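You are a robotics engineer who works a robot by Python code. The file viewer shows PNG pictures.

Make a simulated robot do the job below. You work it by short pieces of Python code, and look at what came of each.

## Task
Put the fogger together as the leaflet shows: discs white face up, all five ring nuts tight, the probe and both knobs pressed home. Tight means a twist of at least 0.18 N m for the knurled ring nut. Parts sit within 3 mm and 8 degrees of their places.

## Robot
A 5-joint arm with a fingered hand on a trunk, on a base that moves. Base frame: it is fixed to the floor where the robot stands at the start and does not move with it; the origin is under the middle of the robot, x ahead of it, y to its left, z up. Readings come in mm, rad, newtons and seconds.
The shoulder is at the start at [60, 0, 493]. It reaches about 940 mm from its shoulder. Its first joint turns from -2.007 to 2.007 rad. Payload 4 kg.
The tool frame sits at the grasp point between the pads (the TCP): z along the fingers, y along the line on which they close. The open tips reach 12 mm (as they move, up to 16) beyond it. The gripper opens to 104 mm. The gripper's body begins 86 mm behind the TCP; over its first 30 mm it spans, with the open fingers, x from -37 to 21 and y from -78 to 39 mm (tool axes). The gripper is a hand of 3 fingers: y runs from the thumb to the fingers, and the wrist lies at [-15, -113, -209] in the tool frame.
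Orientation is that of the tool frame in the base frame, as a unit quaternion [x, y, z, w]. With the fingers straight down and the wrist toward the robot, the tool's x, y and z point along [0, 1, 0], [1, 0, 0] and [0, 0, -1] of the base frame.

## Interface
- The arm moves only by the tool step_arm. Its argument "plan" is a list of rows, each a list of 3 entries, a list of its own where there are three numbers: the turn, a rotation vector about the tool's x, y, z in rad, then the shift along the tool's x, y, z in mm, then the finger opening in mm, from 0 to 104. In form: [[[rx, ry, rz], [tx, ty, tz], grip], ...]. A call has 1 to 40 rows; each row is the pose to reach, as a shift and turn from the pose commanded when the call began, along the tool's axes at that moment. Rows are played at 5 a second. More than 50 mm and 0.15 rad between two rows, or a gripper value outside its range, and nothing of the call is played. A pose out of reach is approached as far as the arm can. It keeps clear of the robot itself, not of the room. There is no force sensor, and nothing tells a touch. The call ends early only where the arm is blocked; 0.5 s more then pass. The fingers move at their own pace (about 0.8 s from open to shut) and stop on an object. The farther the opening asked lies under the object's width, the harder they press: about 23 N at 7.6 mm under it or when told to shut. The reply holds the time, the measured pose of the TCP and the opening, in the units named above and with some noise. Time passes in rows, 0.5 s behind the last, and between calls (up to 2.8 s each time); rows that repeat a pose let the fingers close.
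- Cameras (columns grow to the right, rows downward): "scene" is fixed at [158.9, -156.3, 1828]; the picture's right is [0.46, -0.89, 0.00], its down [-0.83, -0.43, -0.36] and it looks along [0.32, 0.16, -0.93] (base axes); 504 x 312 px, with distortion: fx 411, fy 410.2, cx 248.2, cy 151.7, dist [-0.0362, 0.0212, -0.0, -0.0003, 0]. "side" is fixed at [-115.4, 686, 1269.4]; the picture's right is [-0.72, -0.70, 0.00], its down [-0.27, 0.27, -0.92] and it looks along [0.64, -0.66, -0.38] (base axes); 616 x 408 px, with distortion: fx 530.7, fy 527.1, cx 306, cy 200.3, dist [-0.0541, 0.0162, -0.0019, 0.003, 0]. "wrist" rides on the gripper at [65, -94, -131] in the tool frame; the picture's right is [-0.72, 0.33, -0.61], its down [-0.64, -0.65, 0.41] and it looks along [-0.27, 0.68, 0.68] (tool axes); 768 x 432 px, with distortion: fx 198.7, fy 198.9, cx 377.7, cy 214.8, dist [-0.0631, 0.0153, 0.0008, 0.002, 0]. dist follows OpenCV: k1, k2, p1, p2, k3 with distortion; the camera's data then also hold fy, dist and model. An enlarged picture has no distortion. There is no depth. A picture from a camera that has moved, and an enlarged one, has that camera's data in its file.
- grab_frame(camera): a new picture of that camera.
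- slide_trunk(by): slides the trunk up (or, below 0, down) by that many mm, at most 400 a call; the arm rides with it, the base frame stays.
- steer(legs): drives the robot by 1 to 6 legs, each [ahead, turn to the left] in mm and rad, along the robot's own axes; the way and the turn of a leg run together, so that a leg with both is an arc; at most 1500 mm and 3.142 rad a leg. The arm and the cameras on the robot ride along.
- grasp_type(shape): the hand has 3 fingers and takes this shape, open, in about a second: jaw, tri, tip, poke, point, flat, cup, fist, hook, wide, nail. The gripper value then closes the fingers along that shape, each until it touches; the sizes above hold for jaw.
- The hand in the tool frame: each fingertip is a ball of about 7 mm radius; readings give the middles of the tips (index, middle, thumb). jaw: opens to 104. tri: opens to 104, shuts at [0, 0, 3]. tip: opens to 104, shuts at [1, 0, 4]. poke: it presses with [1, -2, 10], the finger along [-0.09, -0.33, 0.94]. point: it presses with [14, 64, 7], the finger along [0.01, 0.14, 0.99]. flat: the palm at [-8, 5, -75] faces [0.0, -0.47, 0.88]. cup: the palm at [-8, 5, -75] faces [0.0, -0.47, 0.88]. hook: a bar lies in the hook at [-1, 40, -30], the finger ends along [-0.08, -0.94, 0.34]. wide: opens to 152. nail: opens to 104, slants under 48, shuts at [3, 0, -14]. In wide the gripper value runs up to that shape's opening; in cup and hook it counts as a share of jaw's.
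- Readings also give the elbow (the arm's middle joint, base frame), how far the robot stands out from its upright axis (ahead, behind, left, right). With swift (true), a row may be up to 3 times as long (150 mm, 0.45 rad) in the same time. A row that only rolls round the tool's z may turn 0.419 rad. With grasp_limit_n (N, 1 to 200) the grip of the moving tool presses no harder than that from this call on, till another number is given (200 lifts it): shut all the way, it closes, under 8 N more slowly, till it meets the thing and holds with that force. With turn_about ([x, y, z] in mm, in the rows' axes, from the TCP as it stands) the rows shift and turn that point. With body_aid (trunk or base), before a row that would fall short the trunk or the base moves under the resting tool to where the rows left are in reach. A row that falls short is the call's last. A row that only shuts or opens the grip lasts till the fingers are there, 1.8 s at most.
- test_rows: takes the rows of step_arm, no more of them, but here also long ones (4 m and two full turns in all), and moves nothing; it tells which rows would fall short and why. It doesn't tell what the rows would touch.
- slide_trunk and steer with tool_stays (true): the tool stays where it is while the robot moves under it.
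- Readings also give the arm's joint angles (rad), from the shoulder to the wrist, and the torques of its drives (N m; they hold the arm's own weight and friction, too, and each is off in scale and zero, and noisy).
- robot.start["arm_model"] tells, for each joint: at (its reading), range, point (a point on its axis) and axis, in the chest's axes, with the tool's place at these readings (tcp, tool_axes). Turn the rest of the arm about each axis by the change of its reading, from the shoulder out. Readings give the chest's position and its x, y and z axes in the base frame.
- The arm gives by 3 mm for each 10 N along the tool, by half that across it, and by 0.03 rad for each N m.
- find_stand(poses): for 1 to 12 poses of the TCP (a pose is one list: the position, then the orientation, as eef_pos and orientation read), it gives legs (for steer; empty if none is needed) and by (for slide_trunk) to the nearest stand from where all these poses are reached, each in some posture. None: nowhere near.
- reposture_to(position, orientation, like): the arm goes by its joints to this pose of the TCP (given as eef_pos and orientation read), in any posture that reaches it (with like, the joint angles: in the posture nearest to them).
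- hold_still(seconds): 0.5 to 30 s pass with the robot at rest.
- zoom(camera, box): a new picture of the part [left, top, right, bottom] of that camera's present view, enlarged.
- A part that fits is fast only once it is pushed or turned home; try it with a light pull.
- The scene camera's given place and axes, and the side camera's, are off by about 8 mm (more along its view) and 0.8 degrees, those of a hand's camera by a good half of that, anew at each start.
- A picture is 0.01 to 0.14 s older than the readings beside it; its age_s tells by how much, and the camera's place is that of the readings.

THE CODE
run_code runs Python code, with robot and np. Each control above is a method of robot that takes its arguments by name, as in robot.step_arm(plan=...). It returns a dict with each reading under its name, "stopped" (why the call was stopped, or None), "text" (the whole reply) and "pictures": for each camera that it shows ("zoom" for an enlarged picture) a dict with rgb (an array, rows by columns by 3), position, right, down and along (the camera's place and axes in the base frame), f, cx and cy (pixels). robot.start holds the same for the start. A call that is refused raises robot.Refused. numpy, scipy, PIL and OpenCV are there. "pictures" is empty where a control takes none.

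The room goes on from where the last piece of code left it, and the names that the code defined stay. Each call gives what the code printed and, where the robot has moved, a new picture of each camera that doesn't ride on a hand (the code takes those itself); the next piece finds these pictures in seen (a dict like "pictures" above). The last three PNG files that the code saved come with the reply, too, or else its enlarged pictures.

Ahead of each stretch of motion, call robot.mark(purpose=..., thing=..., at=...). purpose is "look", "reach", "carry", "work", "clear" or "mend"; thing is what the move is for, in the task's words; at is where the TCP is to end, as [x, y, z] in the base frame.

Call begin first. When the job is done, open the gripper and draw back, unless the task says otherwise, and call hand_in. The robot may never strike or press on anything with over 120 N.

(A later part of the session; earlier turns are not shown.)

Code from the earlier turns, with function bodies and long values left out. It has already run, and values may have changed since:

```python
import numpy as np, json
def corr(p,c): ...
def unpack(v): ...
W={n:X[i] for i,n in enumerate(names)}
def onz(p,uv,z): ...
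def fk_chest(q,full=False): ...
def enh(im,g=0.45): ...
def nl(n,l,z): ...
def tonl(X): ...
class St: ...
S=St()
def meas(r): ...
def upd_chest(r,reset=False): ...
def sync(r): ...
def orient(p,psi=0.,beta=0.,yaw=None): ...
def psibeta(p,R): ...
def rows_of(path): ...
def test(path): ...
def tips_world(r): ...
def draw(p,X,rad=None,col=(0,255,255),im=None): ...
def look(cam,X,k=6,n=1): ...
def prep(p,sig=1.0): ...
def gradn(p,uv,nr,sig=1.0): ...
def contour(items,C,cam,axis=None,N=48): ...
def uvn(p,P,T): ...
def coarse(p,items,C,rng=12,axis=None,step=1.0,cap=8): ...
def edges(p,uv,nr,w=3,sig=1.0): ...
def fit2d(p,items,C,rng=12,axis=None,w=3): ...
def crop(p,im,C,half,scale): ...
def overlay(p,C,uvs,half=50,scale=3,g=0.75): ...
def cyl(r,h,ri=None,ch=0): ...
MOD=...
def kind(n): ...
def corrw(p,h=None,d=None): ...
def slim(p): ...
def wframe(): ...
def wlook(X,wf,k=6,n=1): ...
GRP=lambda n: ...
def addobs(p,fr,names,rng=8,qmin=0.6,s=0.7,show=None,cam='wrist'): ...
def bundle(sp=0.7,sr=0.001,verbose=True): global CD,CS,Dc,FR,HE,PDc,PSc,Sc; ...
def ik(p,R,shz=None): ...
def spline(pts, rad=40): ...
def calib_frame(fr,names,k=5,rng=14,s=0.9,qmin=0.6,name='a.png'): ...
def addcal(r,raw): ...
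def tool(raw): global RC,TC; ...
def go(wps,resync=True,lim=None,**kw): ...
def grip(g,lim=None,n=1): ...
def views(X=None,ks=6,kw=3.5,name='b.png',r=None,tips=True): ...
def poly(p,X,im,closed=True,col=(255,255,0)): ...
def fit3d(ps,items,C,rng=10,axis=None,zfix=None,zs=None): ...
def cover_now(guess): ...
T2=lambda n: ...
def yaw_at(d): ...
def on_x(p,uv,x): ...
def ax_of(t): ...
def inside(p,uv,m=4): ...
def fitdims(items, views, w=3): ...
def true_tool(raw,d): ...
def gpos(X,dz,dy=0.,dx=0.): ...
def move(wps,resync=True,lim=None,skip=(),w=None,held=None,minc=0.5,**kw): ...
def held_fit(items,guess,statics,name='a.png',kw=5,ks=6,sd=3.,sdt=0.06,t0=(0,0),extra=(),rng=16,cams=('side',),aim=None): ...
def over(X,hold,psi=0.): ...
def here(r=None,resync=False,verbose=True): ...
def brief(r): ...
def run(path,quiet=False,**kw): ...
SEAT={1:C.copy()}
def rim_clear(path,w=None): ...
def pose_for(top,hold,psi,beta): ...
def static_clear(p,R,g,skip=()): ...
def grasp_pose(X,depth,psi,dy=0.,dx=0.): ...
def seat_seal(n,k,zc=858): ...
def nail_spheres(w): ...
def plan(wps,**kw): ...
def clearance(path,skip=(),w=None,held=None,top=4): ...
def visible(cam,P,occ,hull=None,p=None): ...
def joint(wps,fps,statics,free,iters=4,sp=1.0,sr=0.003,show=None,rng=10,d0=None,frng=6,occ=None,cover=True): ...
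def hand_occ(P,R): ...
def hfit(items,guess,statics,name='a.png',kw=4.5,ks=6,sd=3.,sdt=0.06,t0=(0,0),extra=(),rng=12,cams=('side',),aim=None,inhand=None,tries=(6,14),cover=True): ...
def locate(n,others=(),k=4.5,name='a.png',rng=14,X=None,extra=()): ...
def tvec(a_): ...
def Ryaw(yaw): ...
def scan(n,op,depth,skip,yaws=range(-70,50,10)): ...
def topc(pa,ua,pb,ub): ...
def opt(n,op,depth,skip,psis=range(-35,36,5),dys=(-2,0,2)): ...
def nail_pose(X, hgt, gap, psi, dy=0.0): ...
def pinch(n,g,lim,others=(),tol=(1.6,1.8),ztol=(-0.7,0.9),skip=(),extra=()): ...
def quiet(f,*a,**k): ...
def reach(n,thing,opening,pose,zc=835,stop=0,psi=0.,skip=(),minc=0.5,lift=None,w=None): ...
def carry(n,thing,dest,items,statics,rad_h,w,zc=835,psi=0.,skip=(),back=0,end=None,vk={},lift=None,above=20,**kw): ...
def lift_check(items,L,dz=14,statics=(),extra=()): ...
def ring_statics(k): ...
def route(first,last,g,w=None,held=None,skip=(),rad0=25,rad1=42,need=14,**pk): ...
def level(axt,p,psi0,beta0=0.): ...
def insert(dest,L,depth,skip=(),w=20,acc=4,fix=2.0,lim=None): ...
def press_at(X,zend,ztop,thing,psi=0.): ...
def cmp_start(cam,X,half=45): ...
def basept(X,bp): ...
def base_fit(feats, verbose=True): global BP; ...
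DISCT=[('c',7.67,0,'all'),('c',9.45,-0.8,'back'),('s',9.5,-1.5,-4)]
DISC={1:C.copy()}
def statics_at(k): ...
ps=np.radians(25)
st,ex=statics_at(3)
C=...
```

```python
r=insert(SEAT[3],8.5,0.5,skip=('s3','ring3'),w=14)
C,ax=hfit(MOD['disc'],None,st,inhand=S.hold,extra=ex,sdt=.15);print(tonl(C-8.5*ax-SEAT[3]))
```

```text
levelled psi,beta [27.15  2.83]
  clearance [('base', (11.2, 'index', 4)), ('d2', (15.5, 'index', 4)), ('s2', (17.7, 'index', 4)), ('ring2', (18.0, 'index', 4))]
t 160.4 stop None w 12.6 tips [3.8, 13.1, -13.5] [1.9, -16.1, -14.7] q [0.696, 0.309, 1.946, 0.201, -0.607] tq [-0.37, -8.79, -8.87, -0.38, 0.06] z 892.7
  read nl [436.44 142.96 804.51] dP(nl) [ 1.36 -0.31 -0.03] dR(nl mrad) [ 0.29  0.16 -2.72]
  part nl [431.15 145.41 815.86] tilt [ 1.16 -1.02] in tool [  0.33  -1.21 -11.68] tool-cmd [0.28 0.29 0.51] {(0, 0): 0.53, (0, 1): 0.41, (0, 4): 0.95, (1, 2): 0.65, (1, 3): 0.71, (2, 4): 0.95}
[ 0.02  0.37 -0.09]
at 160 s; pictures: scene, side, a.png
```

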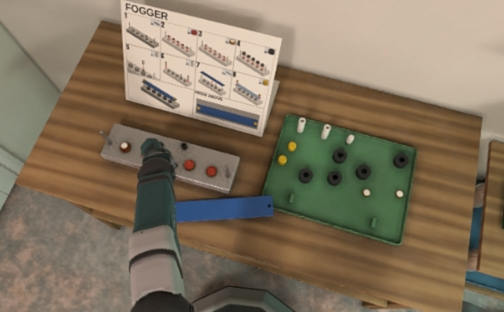

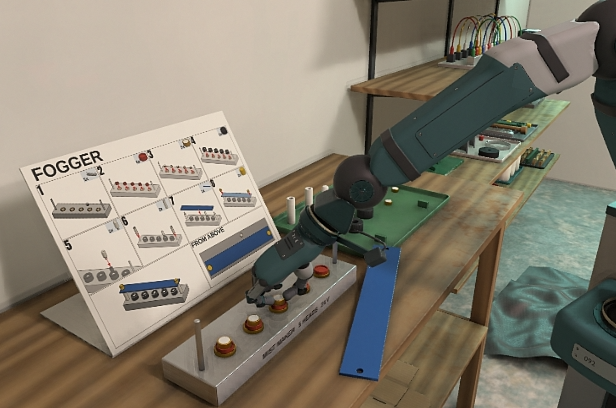

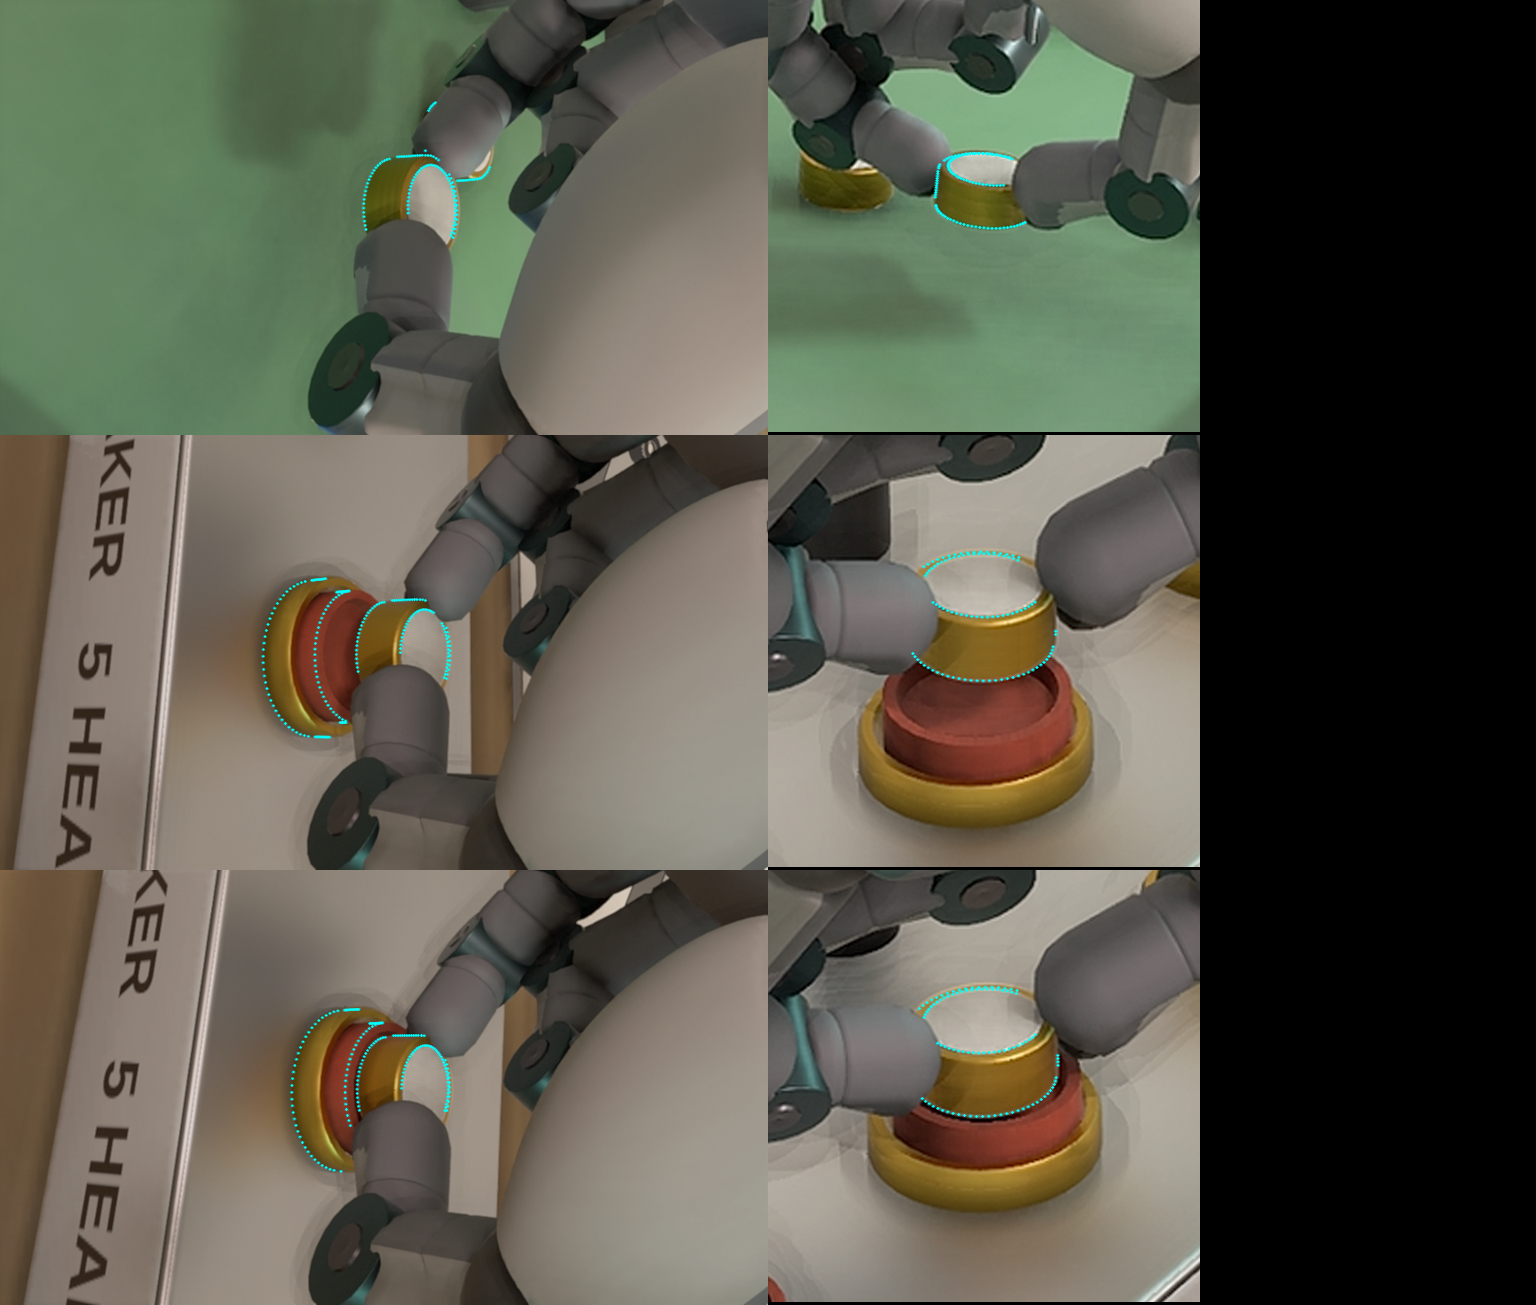

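```python
def release_disc(k,st,ex,dz=1.0,g=26):
    e=SEAT[k]-(S.C-8.5*S.ax);e[2]=0
    if dz>0: run([(S.P+0.7*e+[0,0,-dz],S.R.copy(),S.grip)])
    robot.mark(purpose='clear',thing='disc',at=S.P.tolist())
    r=grip(g)
    C,ax=hfit(DISCT,SEAT[k]+[0,0,6.5],st,sd=2,sdt=.15,extra=ex);print(tonl(C-SEAT[k]))
    W['d%d'%k]=C.copy();DISC[k]=C.copy()
release_disc(3,st,ex,1.0)
for ps in (-10,-5,0,5,10):
  print('disc2',ps,[static_clear(*nail_pose(W['disc2'],8.5,0.6,np.radians(ps),dy),26,('disc2',)) for dy in(0.3,)])
for ps in (-10,-5,0,5,10,15):
  print('disc3',ps,[static_clear(*nail_pose(W['disc3'],8.5,0.6,np.radians(ps),dy),26,('disc3',)) for dy in(0.3,)])
```

```text
t 160.8 stop None w 13.0 tips [3.8, 13.1, -13.5] [1.9, -16.1, -14.7] q [0.698, 0.309, 1.946, 0.197, -0.607] tq [0.52, -8.24, -7.84, -0.2, 0.0] z 892.7
t 162.0 stop None w 27.1 tips [1.0, 21.4, -13.9] [1.7, -20.9, -15.2] q [0.698, 0.311, 1.948, 0.197, -0.609] tq [-0.17, -9.42, -9.77, -0.46, 0.04] z 892.7
  read nl [436.85 142.1  803.32] dP(nl) [ 1.78 -0.91 -0.22] dR(nl mrad) [-0.94 -1.61 -3.14]
  part nl [431.31 145.17 814.47] tilt [-1.76  0.18] in tool [  0.35  -1.24 -12.13] tool-cmd [ 0.61  0.21 -0.29] {(0, 0): 0.4, (0, 1): 0.42, (0, 4): 0.94, (1, 2): 0.63, (1, 3): 0.77, (2, 4): 0.89}
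[ 0.35 -0.02  7.02]
disc2 -10 [('nut4', 22.0, 'index', np.float64(66.0))]
disc2 -5 [('nut4', 18.1, 'index', np.float64(64.5))]
disc2 0 [('nut4', 14.3, 'index', np.float64(63.3))]
disc2 5 [('nut4', 10.5, 'index', np.float64(62.3))]
disc2 10 [('nut4', 6.3, 'index', np.float64(61.6))]
disc3 -10 [('disc2', 39.3, 'thumb', np.float64(-4.3))]
disc3 -5 [('disc2', 41.9, 'thumb', np.float64(-4.1))]
disc3 0 [('nut5', 36.1, 'index', np.float64(-2.7))]
disc3 5 [('nut5', 30.6, 'index', np.float64(0.2))]
disc3 10 [('nut5', 25.7, 'index', np.float64(3.5))]
disc3 15 [('nut5', 21.7, 'index', np.float64(7.0))]
at 162 s; pictures: scene, side, a.png
```

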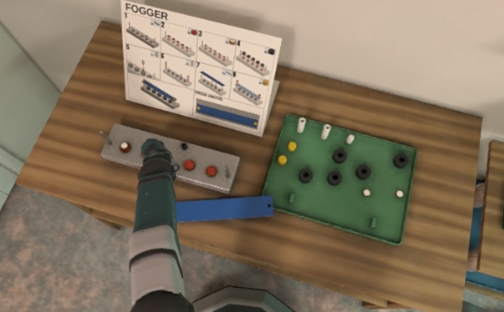

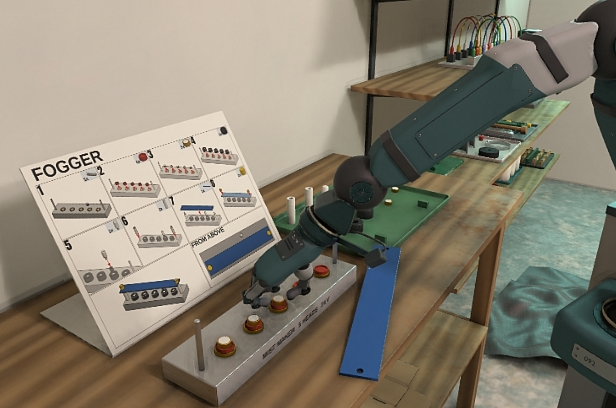

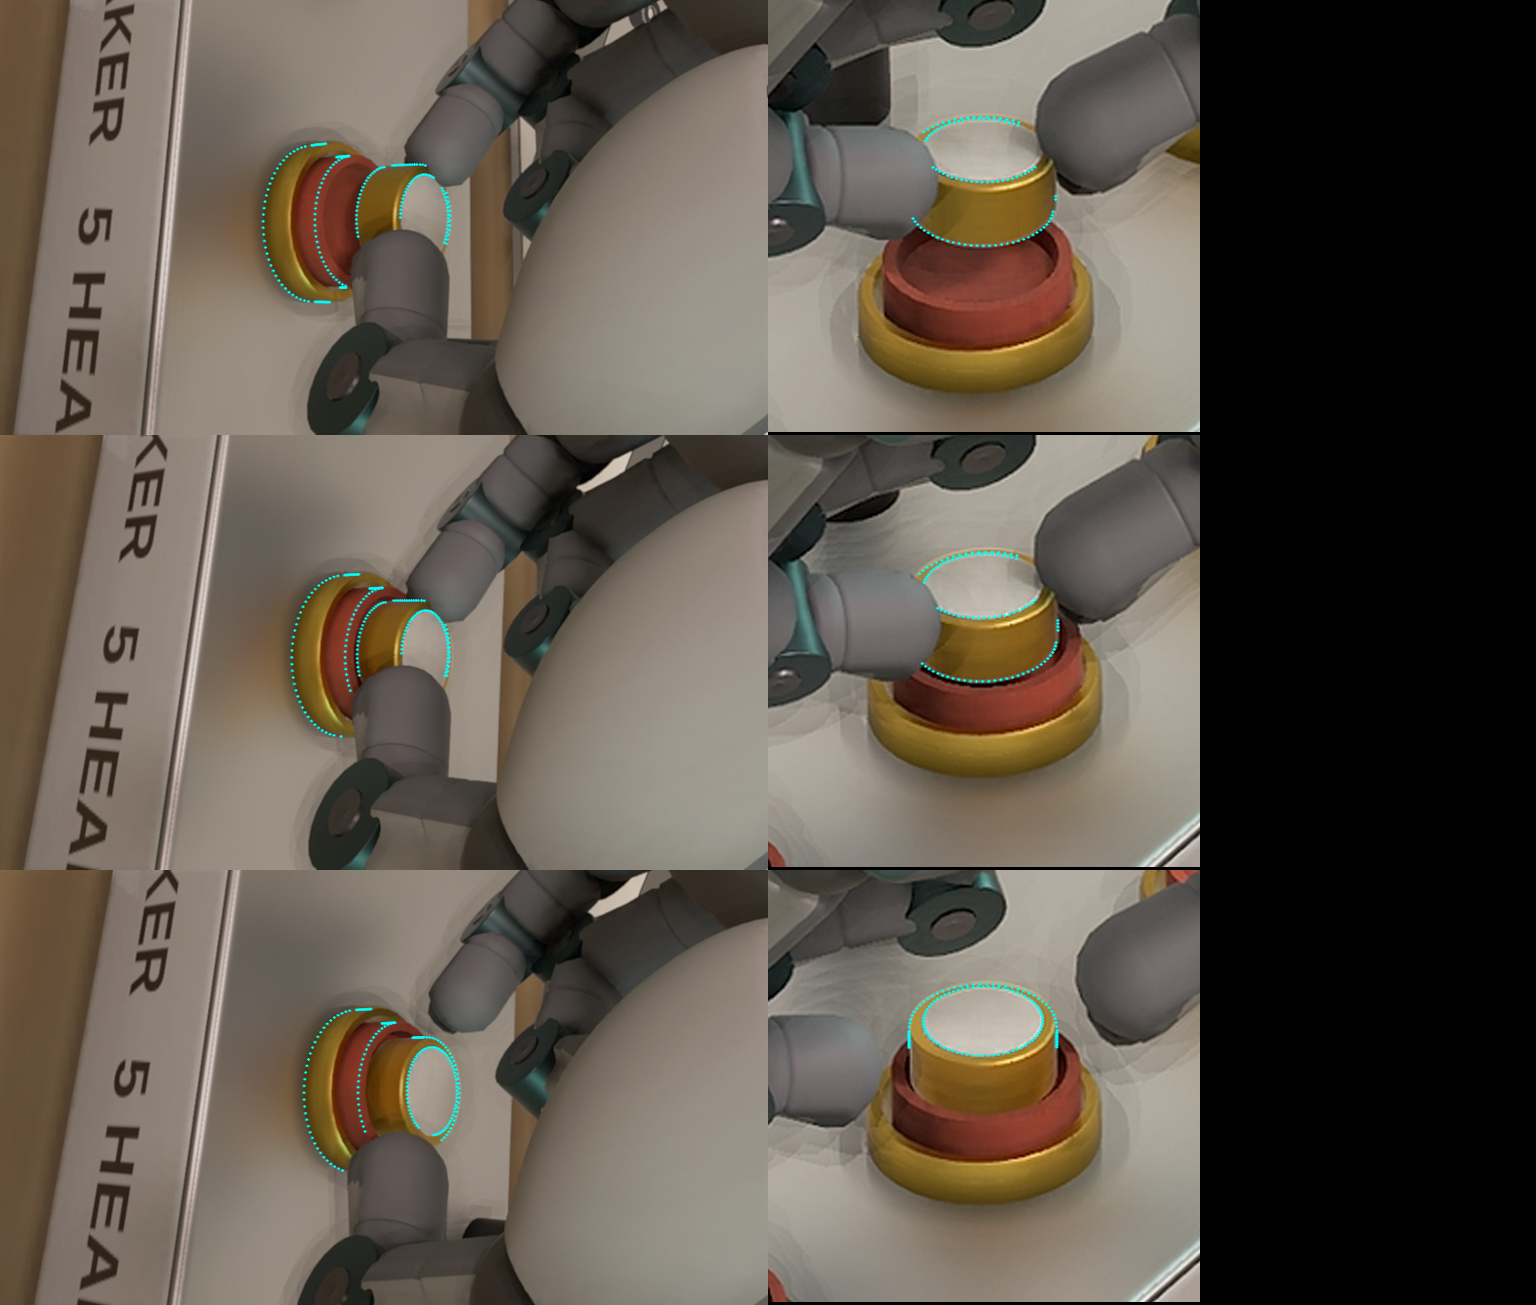

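```python
ps=0.
print('at seat4',static_clear(pose_for(SEAT[4]+[0,0,8],np.array([2,-1.3,-13]),ps,0),orient(SEAT[4],ps),26,('s4','ring4')))
r=reach('disc2','disc',26,nail_pose(W['disc2'],8.5,0.6,ps,0.3),zc=835,stop=16,psi=ps,skip=('s3','d3','ring3'))
r=pinch('disc2',0,5,['nut2','nut4','nut3'],extra=[W['nut2']])
st=[(MOD[kind(m)],W[m]) for m in ['nut2','nut4','nut3']]
hfit(MOD['disc'],W['disc2'],st,sd=2,extra=[W['nut2']])
```

```text
at seat4 ('sock', 9.0, 'index', 99)
  at grasp ('nut4', 14.3, 'index', np.float64(63.3)) via [array([520., -25., 835.])]
  clearance [('base', (11.2, 'index', 0)), ('postR', (14.5, 'thumb', 6)), ('s2', (15.3, 'index', 0)), ('d2', (15.4, 'index', 0))]
t 166.3 stop None w 27.0 tips [1.6, 19.9, -13.8] [1.7, -20.9, -15.2] q [1.696, 0.497, 1.742, 0.26, -0.007] tq [-0.48, -11.05, -10.14, -0.53, 0.03] z 892.7
  read nl [ 502.59 -394.56  772.7 ] dP(nl) [ 2.51 -0.97 -1.55] dR(nl mrad) [-2.    3.62  4.99]
  seen: tool-cmd [ 1.72 -0.67 -0.81] disc2 in tool [ 1.84 -2.43  0.38] [0.75, 0.49]
  clearance [('nut4', (14.2, 'index', 1)), ('supR2', (41.3, 'thumb', 2)), ('disc3', (41.9, 'middle', 2)), ('supR1', (45.4, 'thumb', 2))]
t 167.3 stop None w 27.0 tips [1.6, 19.9, -13.8] [1.7, -20.9, -15.2] q [1.696, 0.517, 1.761, 0.22, -0.009] tq [-0.64, -10.95, -9.3, -0.48, 0.03] z 892.7
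  read nl [ 500.84 -394.04  758.3 ] dP(nl) [ 0.76 -0.45  0.05] dR(nl mrad) [-3.13  5.58  4.89]
  seen: tool-cmd [-0.07 -0.23 -0.12] disc2 in tool [  2.14  -0.67 -14.93] [0.65, 0.58]
t 168.6 stop None w 13.4 tips [3.2, 13.4, -13.6] [1.7, -15.8, -15.1] q [1.696, 0.517, 1.761, 0.222, -0.007] tq [-0.28, -11.32, -9.44, -0.41, 0.03] z 892.7
  read nl [ 500.72 -393.96  758.18] dP(nl) [ 0.71 -0.14  0.05] dR(nl mrad) [-2.9   6.05  4.98]
  part nl [ 499.84 -390.68  773.48] tilt [0.63 1.22] in tool [  2.39  -1.76 -15.82] tool-cmd [ 0.25  0.16 -0.47] {(0, 3): 0.94, (1, 0): 0.6, (2, 3): 0.97}
at 169 s; pictures: scene, side, a.png
```

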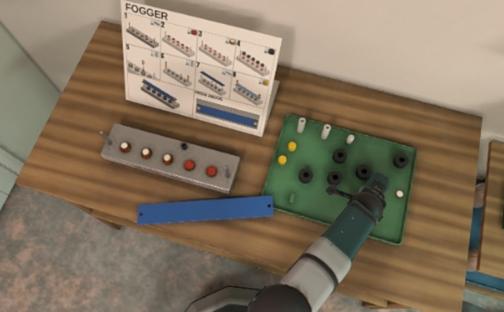

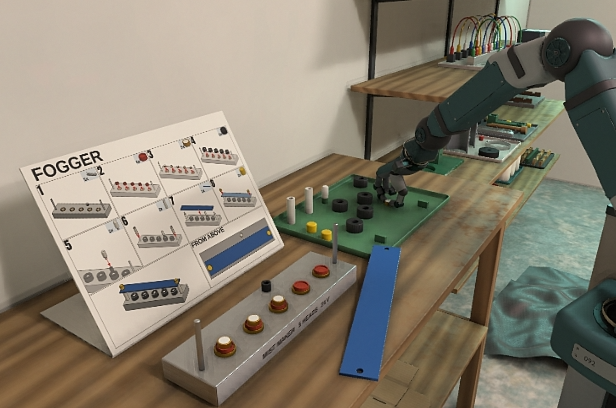

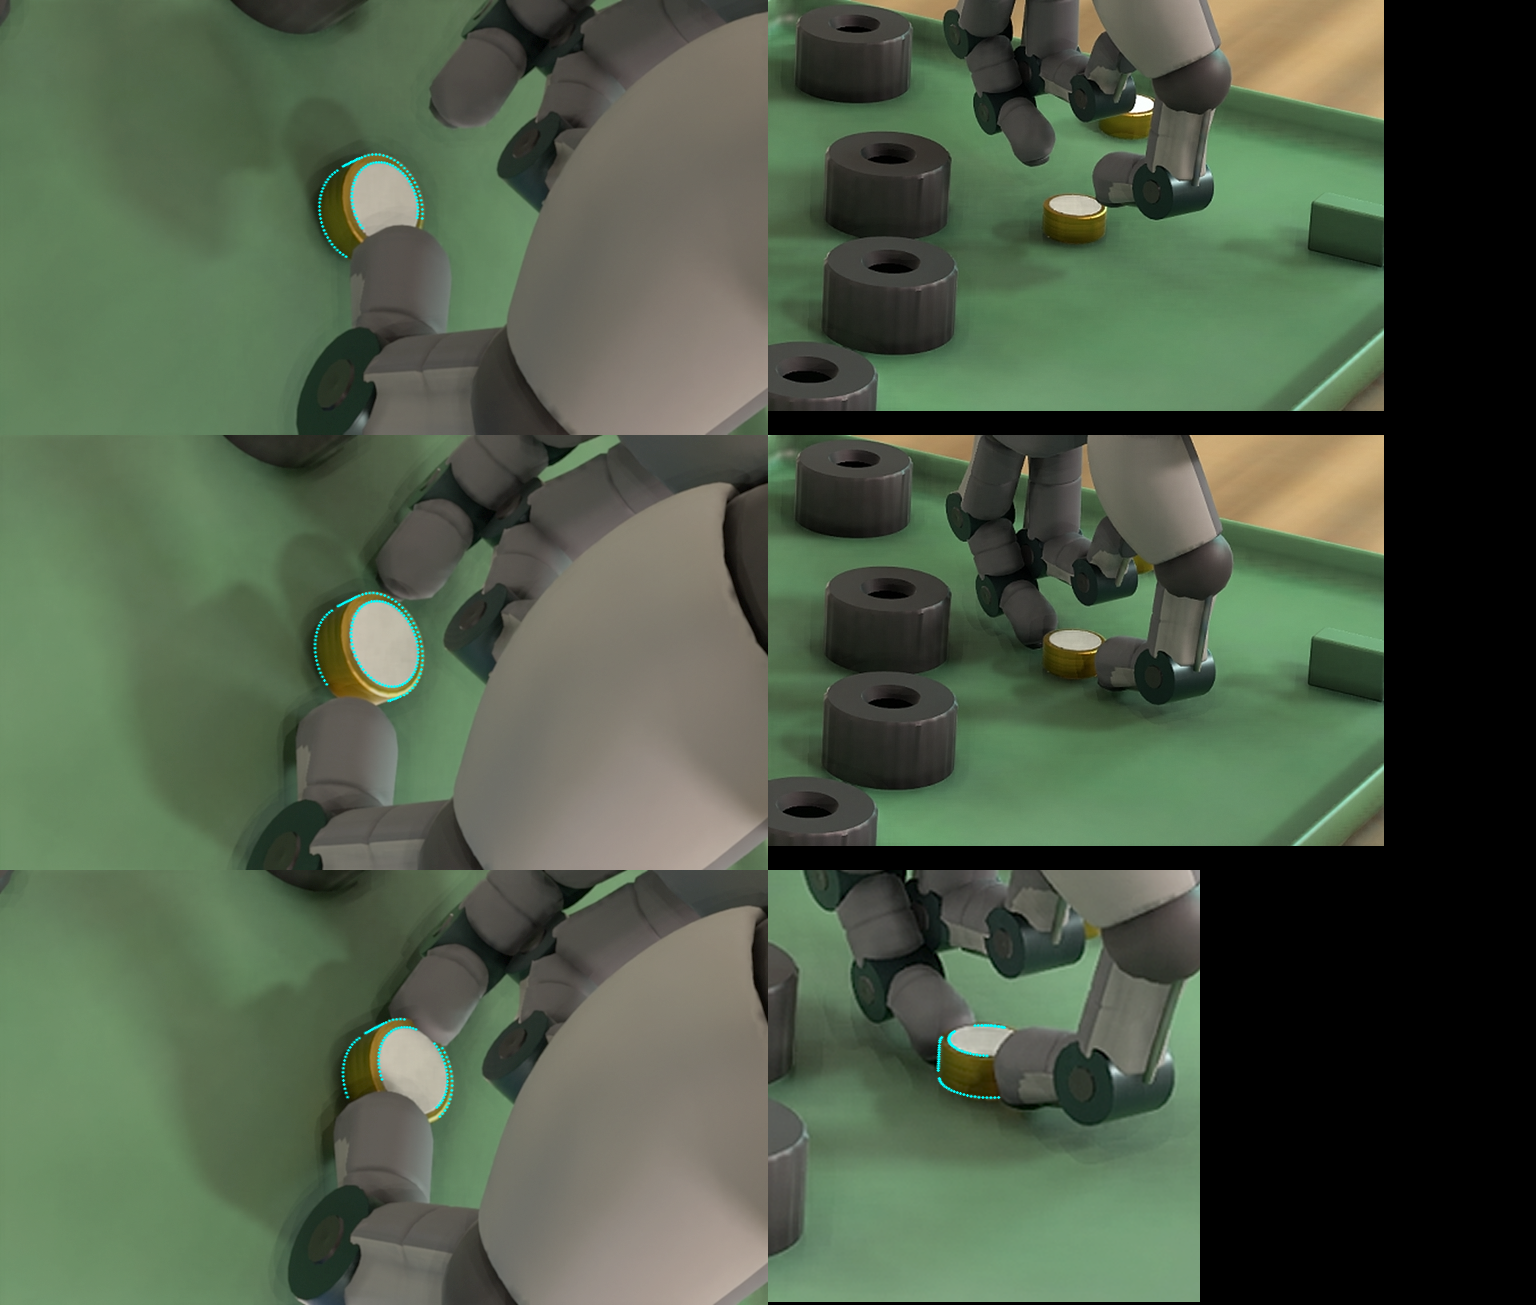

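```python
robot.mark(purpose='carry',thing='disc',at=(SEAT[4]+[0,0,-6]).tolist())
lift_check(MOD['disc'],8.5,statics=st,extra=[W['nut2']])
st,ex=statics_at(4)
C,ax=carry('disc2','disc',SEAT[4]+[0,0,8.5+7],MOD['disc'],st,(9.5,8.5),15,zc=835,psi=ps,skip=('s4','ring4'),extra=ex,end=8)
print(tonl(SEAT[4]))
```

```text
t 169.6 stop None w 13.4 tips [3.2, 13.4, -13.6] [3.3, -15.5, -14.7] q [1.696, 0.492, 1.752, 0.253, -0.007] tq [-0.26, -11.11, -10.06, -0.4, 0.03] z 892.7
  part nl [ 500.1  -390.86  787.11] tilt [0.09 1.22] in tool [  2.23  -1.34 -14.92] tool-cmd [0.1  0.23 0.3 ] {(0, 3): 0.87, (1, 0): 0.6, (2, 3): 0.95}
  clearance [('nut4', (15.9, 'index', 0)), ('sock', (16.2, 'index', 17)), ('base', (16.6, 'held', 17)), ('postR', (20.0, 'thumb', 12))]
t 173.7 stop None w 13.0 tips [3.2, 13.4, -13.6] [3.3, -15.5, -14.7] q [0.836, 0.234, 2.023, 0.239, -0.002] tq [-0.29, -8.17, -9.52, -0.55, 0.05] z 892.7
  read nl [433.    82.08 810.81] dP(nl) [0.06 0.25 2.85] dR(nl mrad) [-0.6  -0.08 -1.72]
  part nl [430.05  84.44 824.07] tilt [-1.75  1.4 ] in tool [  2.53  -1.84 -15.26] tool-cmd [-0.23  0.95  0.86] {(0, 0): 0.26, (0, 1): 0.38, (0, 2): 0.81, (0, 4): 0.87, (1, 2): 0.45, (1, 3): 0.93, (2, 4): 0.9}
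[430.85  83.38 807.37]
at 174 s; pictures: scene, side, a.png
```

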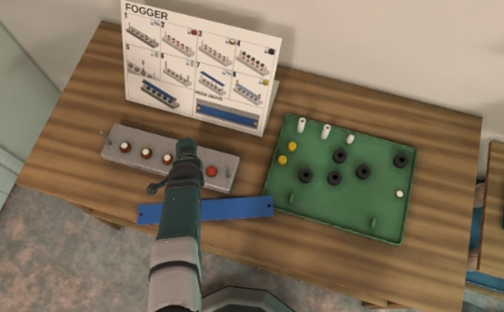

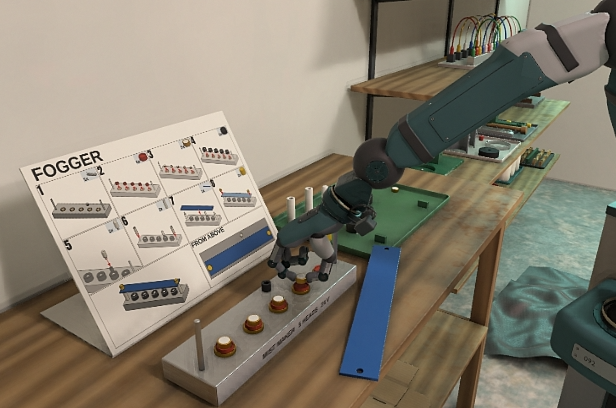

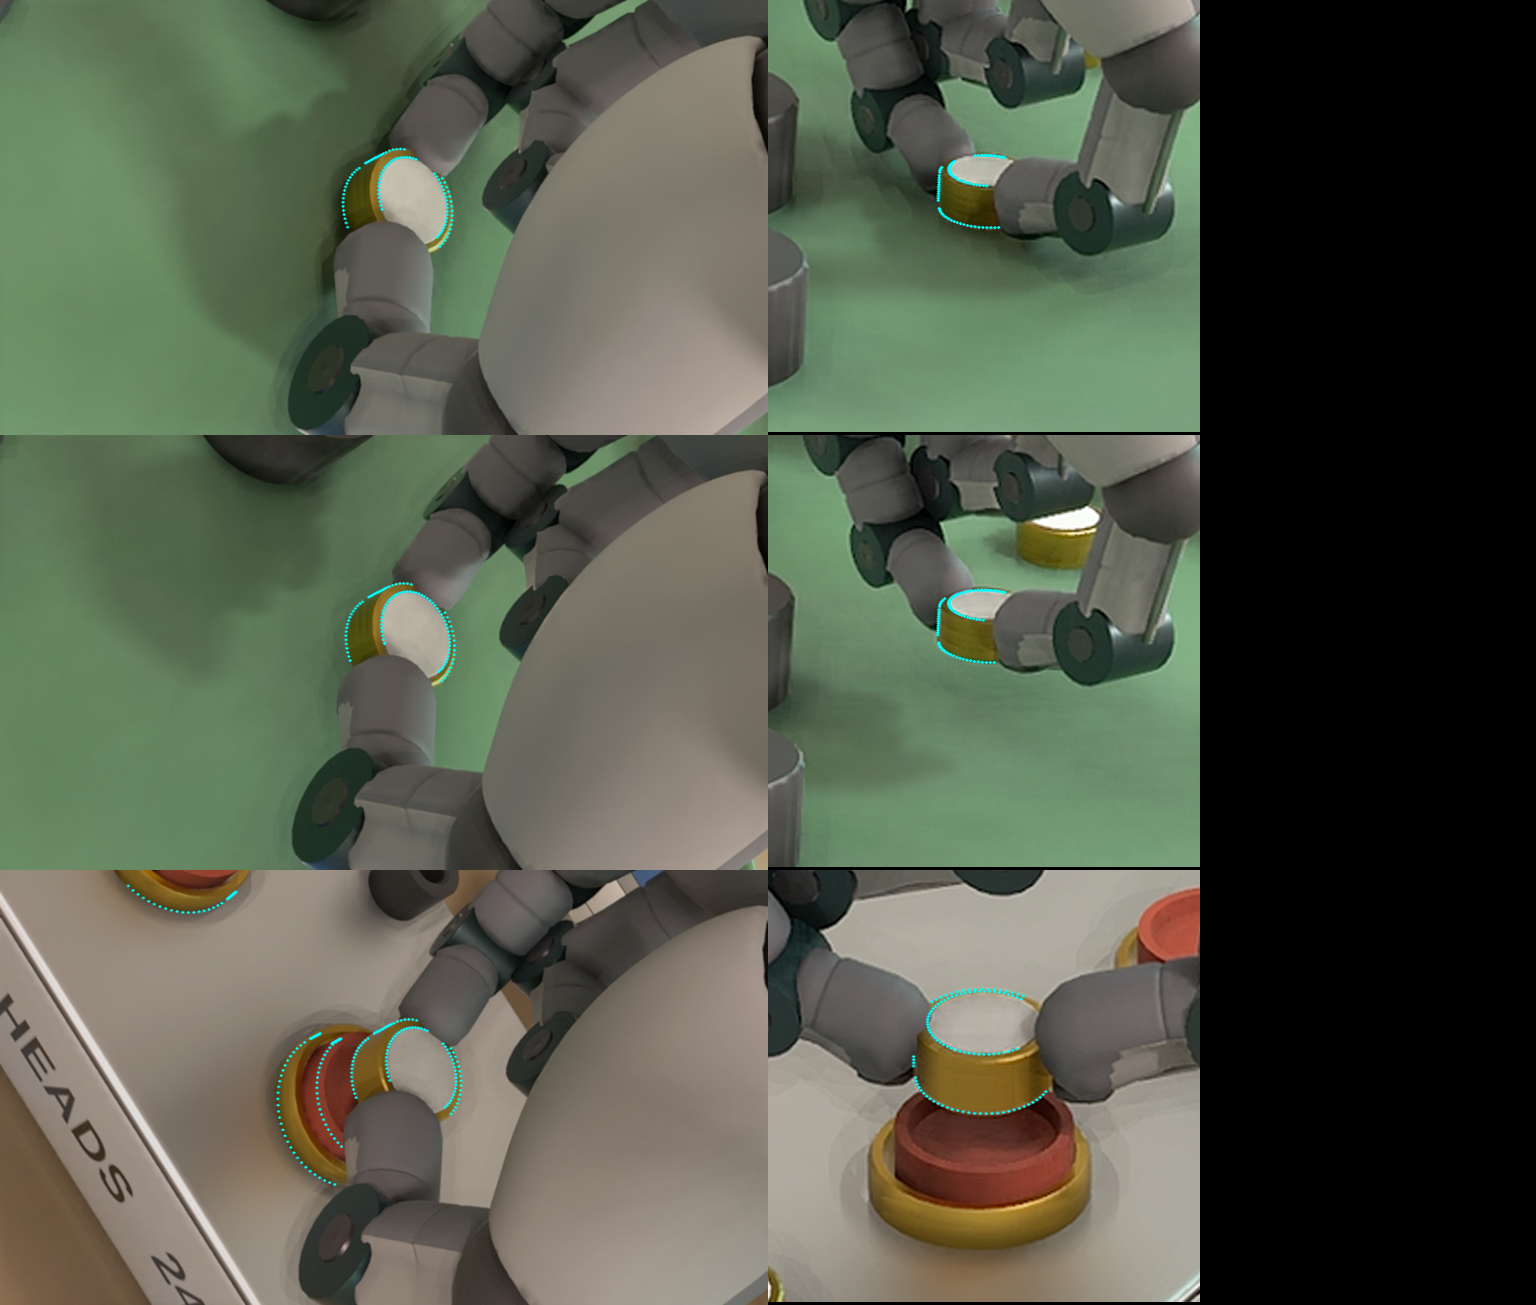

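```python
r=insert(SEAT[4],8.5,-0.1,skip=('s4','ring4'),w=14,fix=3)
C,ax=hfit(MOD['disc'],None,st,inhand=S.hold,extra=ex,sdt=.15);print(tonl(C-8.5*ax-SEAT[4]))
```

```text
clearance [('base', (9.7, 'index', 2)), ('sock', (12.2, 'index', 2)), ('ring5', (36.3, 'thumb', 2)), ('ring3', (36.9, 'index', 2))]
t 174.7 stop None w 13.3 tips [3.2, 13.4, -13.6] [3.3, -15.5, -14.7] q [0.838, 0.248, 2.032, 0.216, -0.002] tq [0.07, -7.92, -8.37, -0.31, 0.0] z 892.7
  read nl [432.85  80.4  801.01] dP(nl) [-0.41 -1.53  0.3 ] dR(nl mrad) [-1.14 -0.92 -2.77]
  part nl [429.91  84.01 816.43] tilt [-1.12  0.  ] in tool [  2.97  -2.41 -16.08] tool-cmd [ 0.01  0.23 -0.36] {(0, 0): 0.41, (0, 1): 0.15, (0, 2): 0.64, (0, 4): 0.94, (1, 2): 0.48, (1, 3): 0.94, (2, 4): 0.92}
[-0.77  0.62  0.55]
at 175 s; pictures: scene, side, a.png
```

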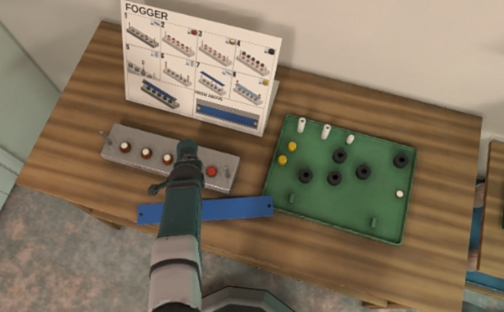

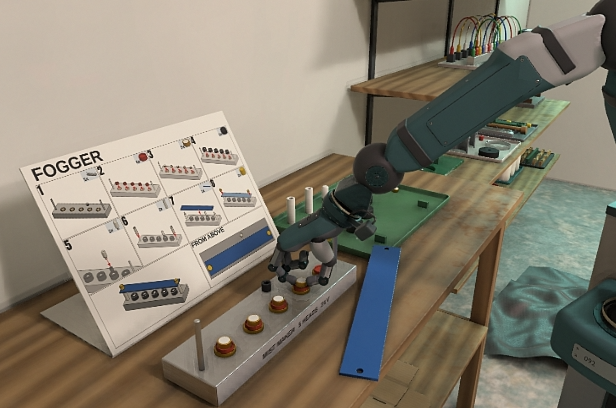

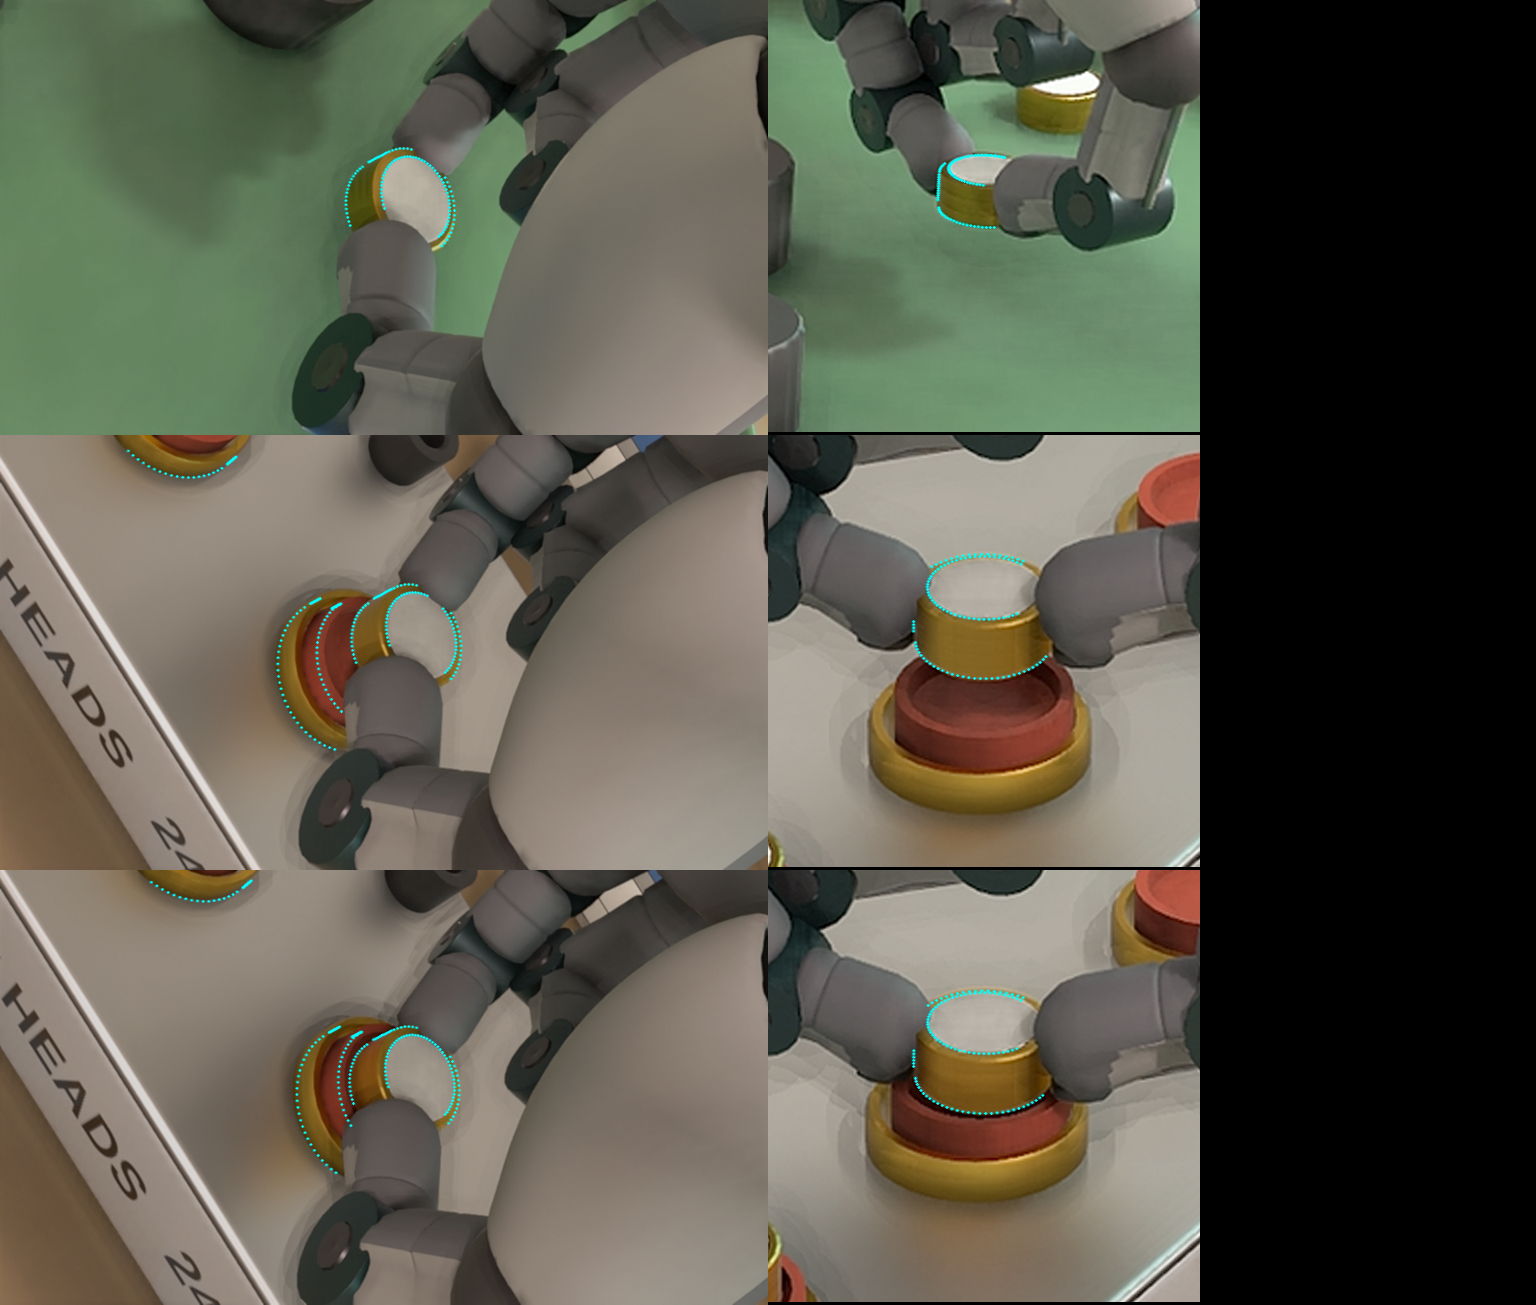

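```python
e=SEAT[4]-(S.C-8.5*S.ax);e[2]=0
run([(S.P+0.75*e+[0,0,0.3],S.R.copy(),S.grip)])
release_disc(4,st,ex,0)
```

```text
t 175.2 stop None w 13.3 tips [3.2, 13.4, -13.6] [3.3, -15.5, -14.7] q [0.84, 0.248, 2.032, 0.216, -0.003] tq [0.1, -8.23, -9.11, -0.41, 0.01] z 892.7
t 176.5 stop None w 26.8 tips [2.1, 20.7, -13.1] [2.1, -21.3, -16.0] q [0.84, 0.248, 2.032, 0.216, -0.003] tq [-0.25, -8.58, -9.57, -0.47, 0.03] z 892.7
  read nl [434.47  79.63 801.19] dP(nl) [ 0.63 -1.83  0.18] dR(nl mrad) [-1.9  -1.22 -2.13]
  part nl [430.3   83.68 814.65] tilt [-1.42 -0.01] in tool [  3.63  -2.1  -14.38] tool-cmd [-0.22 -0.38 -0.74] {(0, 0): 0.36, (0, 1): 0.0, (0, 2): 0.71, (0, 4): 0.99, (1, 2): 0.47, (1, 3): 0.95, (2, 4): 0.86}
[-0.55  0.3   7.28]
at 177 s; pictures: scene, side, a.png
```

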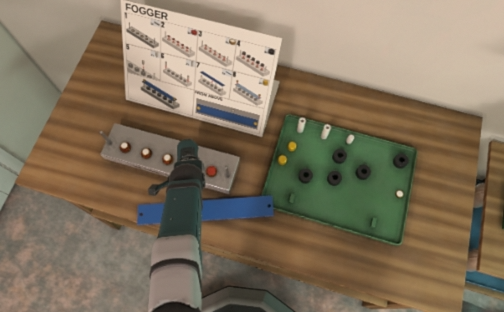

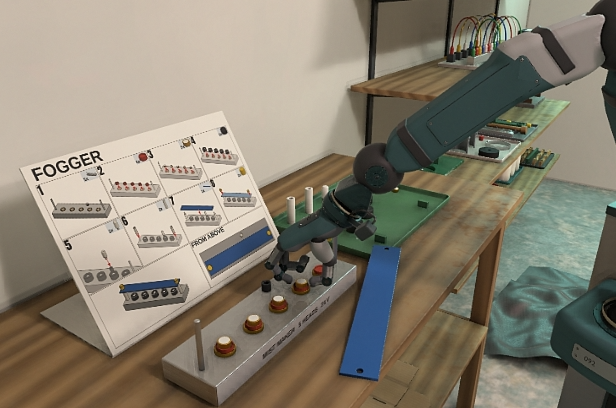

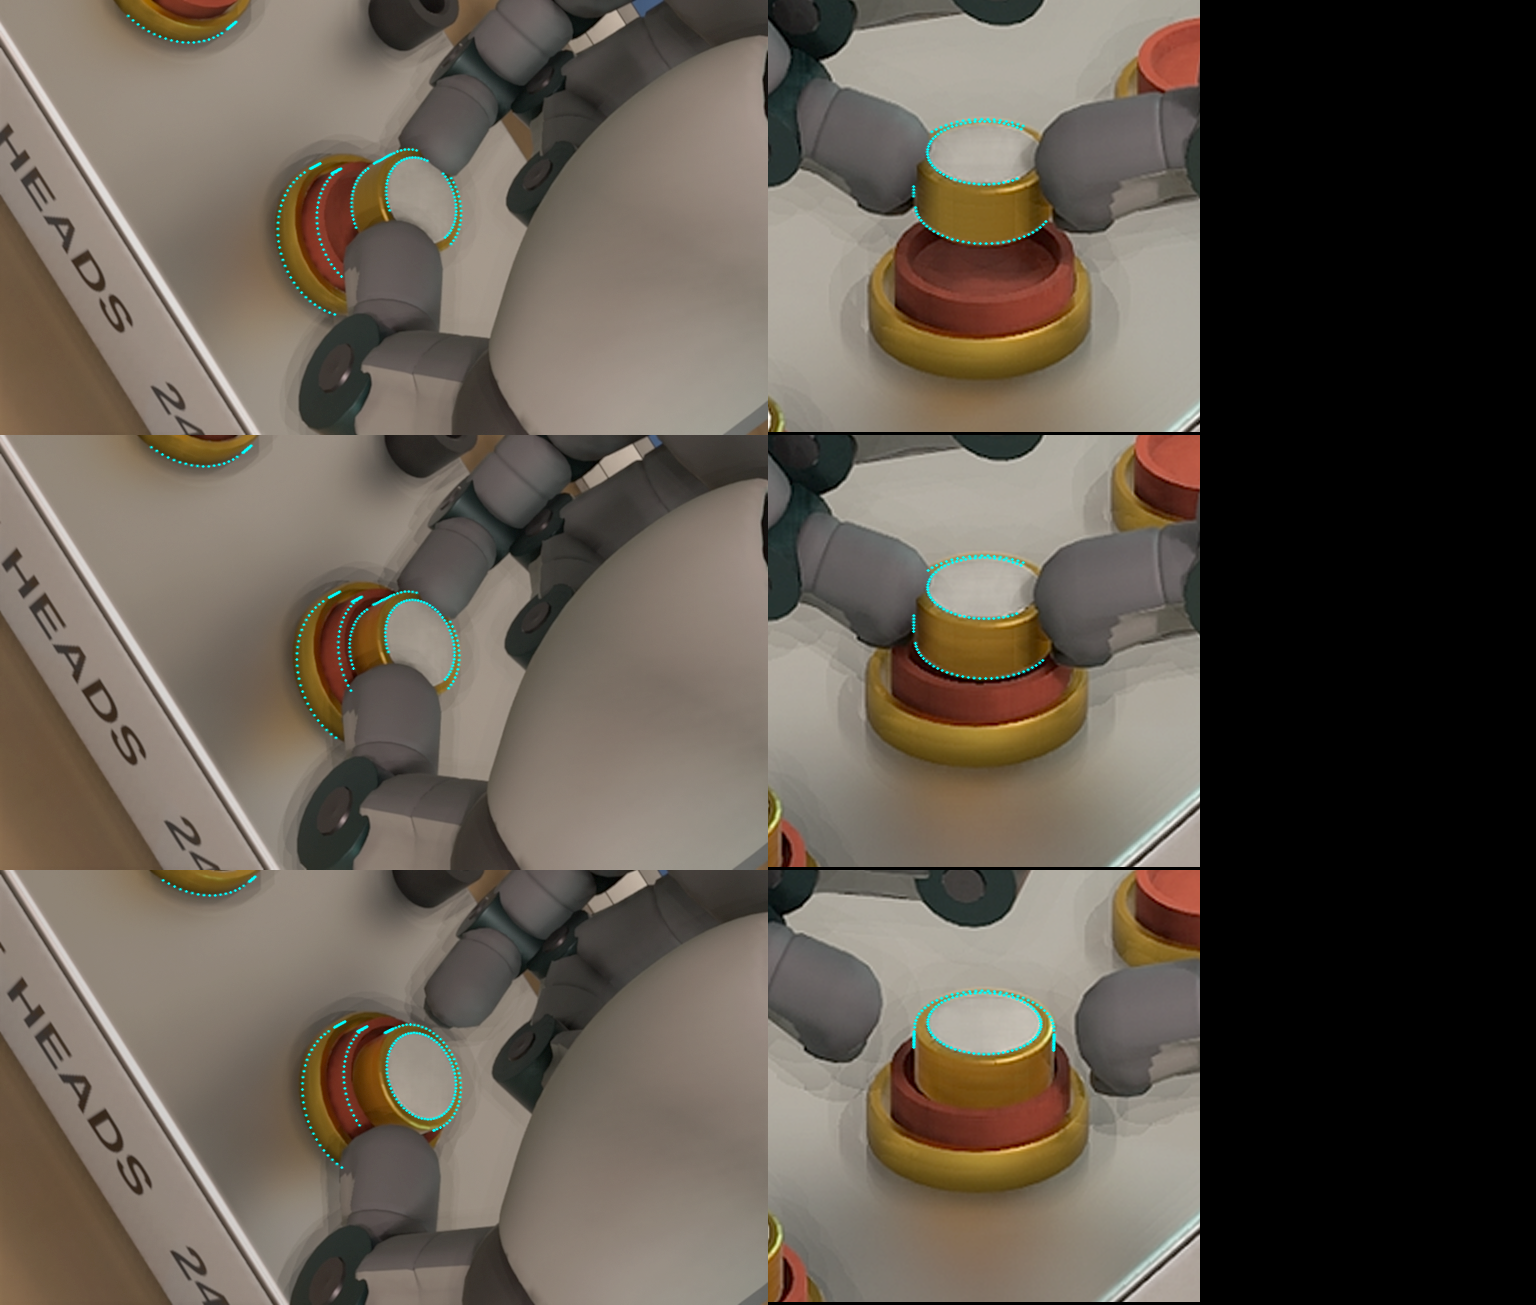

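```python
ps=np.radians(12)
print('at seat5',static_clear(pose_for(SEAT[5]+[0,0,8],np.array([2,-1.3,-13]),ps,0),orient(SEAT[5],ps),26,('s5','ring5')))
r=reach('disc3','disc',26,nail_pose(W['disc3'],8.5,1.2,ps,0.3),zc=835,stop=16,psi=ps,skip=('s4','d4','ring4'))
P,R=locate('disc3',['nut4','nut5','nut2'],extra=[W['nut4'],W['nut5']])
```

```text
at seat5 ('base', 11.6, 'thumb', 99)
  at grasp ('nut5', 24.2, 'index', np.float64(5.1)) via [array([520.,   0., 835.])]
  clearance [('sock', (8.9, 'index', 0)), ('base', (11.4, 'index', 0)), ('postR', (19.2, 'thumb', 5)), ('nut5', (33.0, 'index', 18))]
t 180.8 stop None w 26.3 tips [2.1, 20.7, -13.1] [2.1, -21.3, -16.0] q [1.785, 0.648, 1.485, 0.351, -0.267] tq [-0.61, -12.91, -10.38, -0.48, 0.05] z 892.7
  read nl [ 522.85 -481.51  775.14] dP(nl) [ 1.18 -0.56 -0.68] dR(nl mrad) [1.44 3.51 0.3 ]
  seen: tool-cmd [ 0.44 -0.93 -1.33] disc3 in tool [ 4.64 -1.32  0.7 ] [0.73, 0.52, 0.75]
at 181 s; pictures: scene, side, a.png
```

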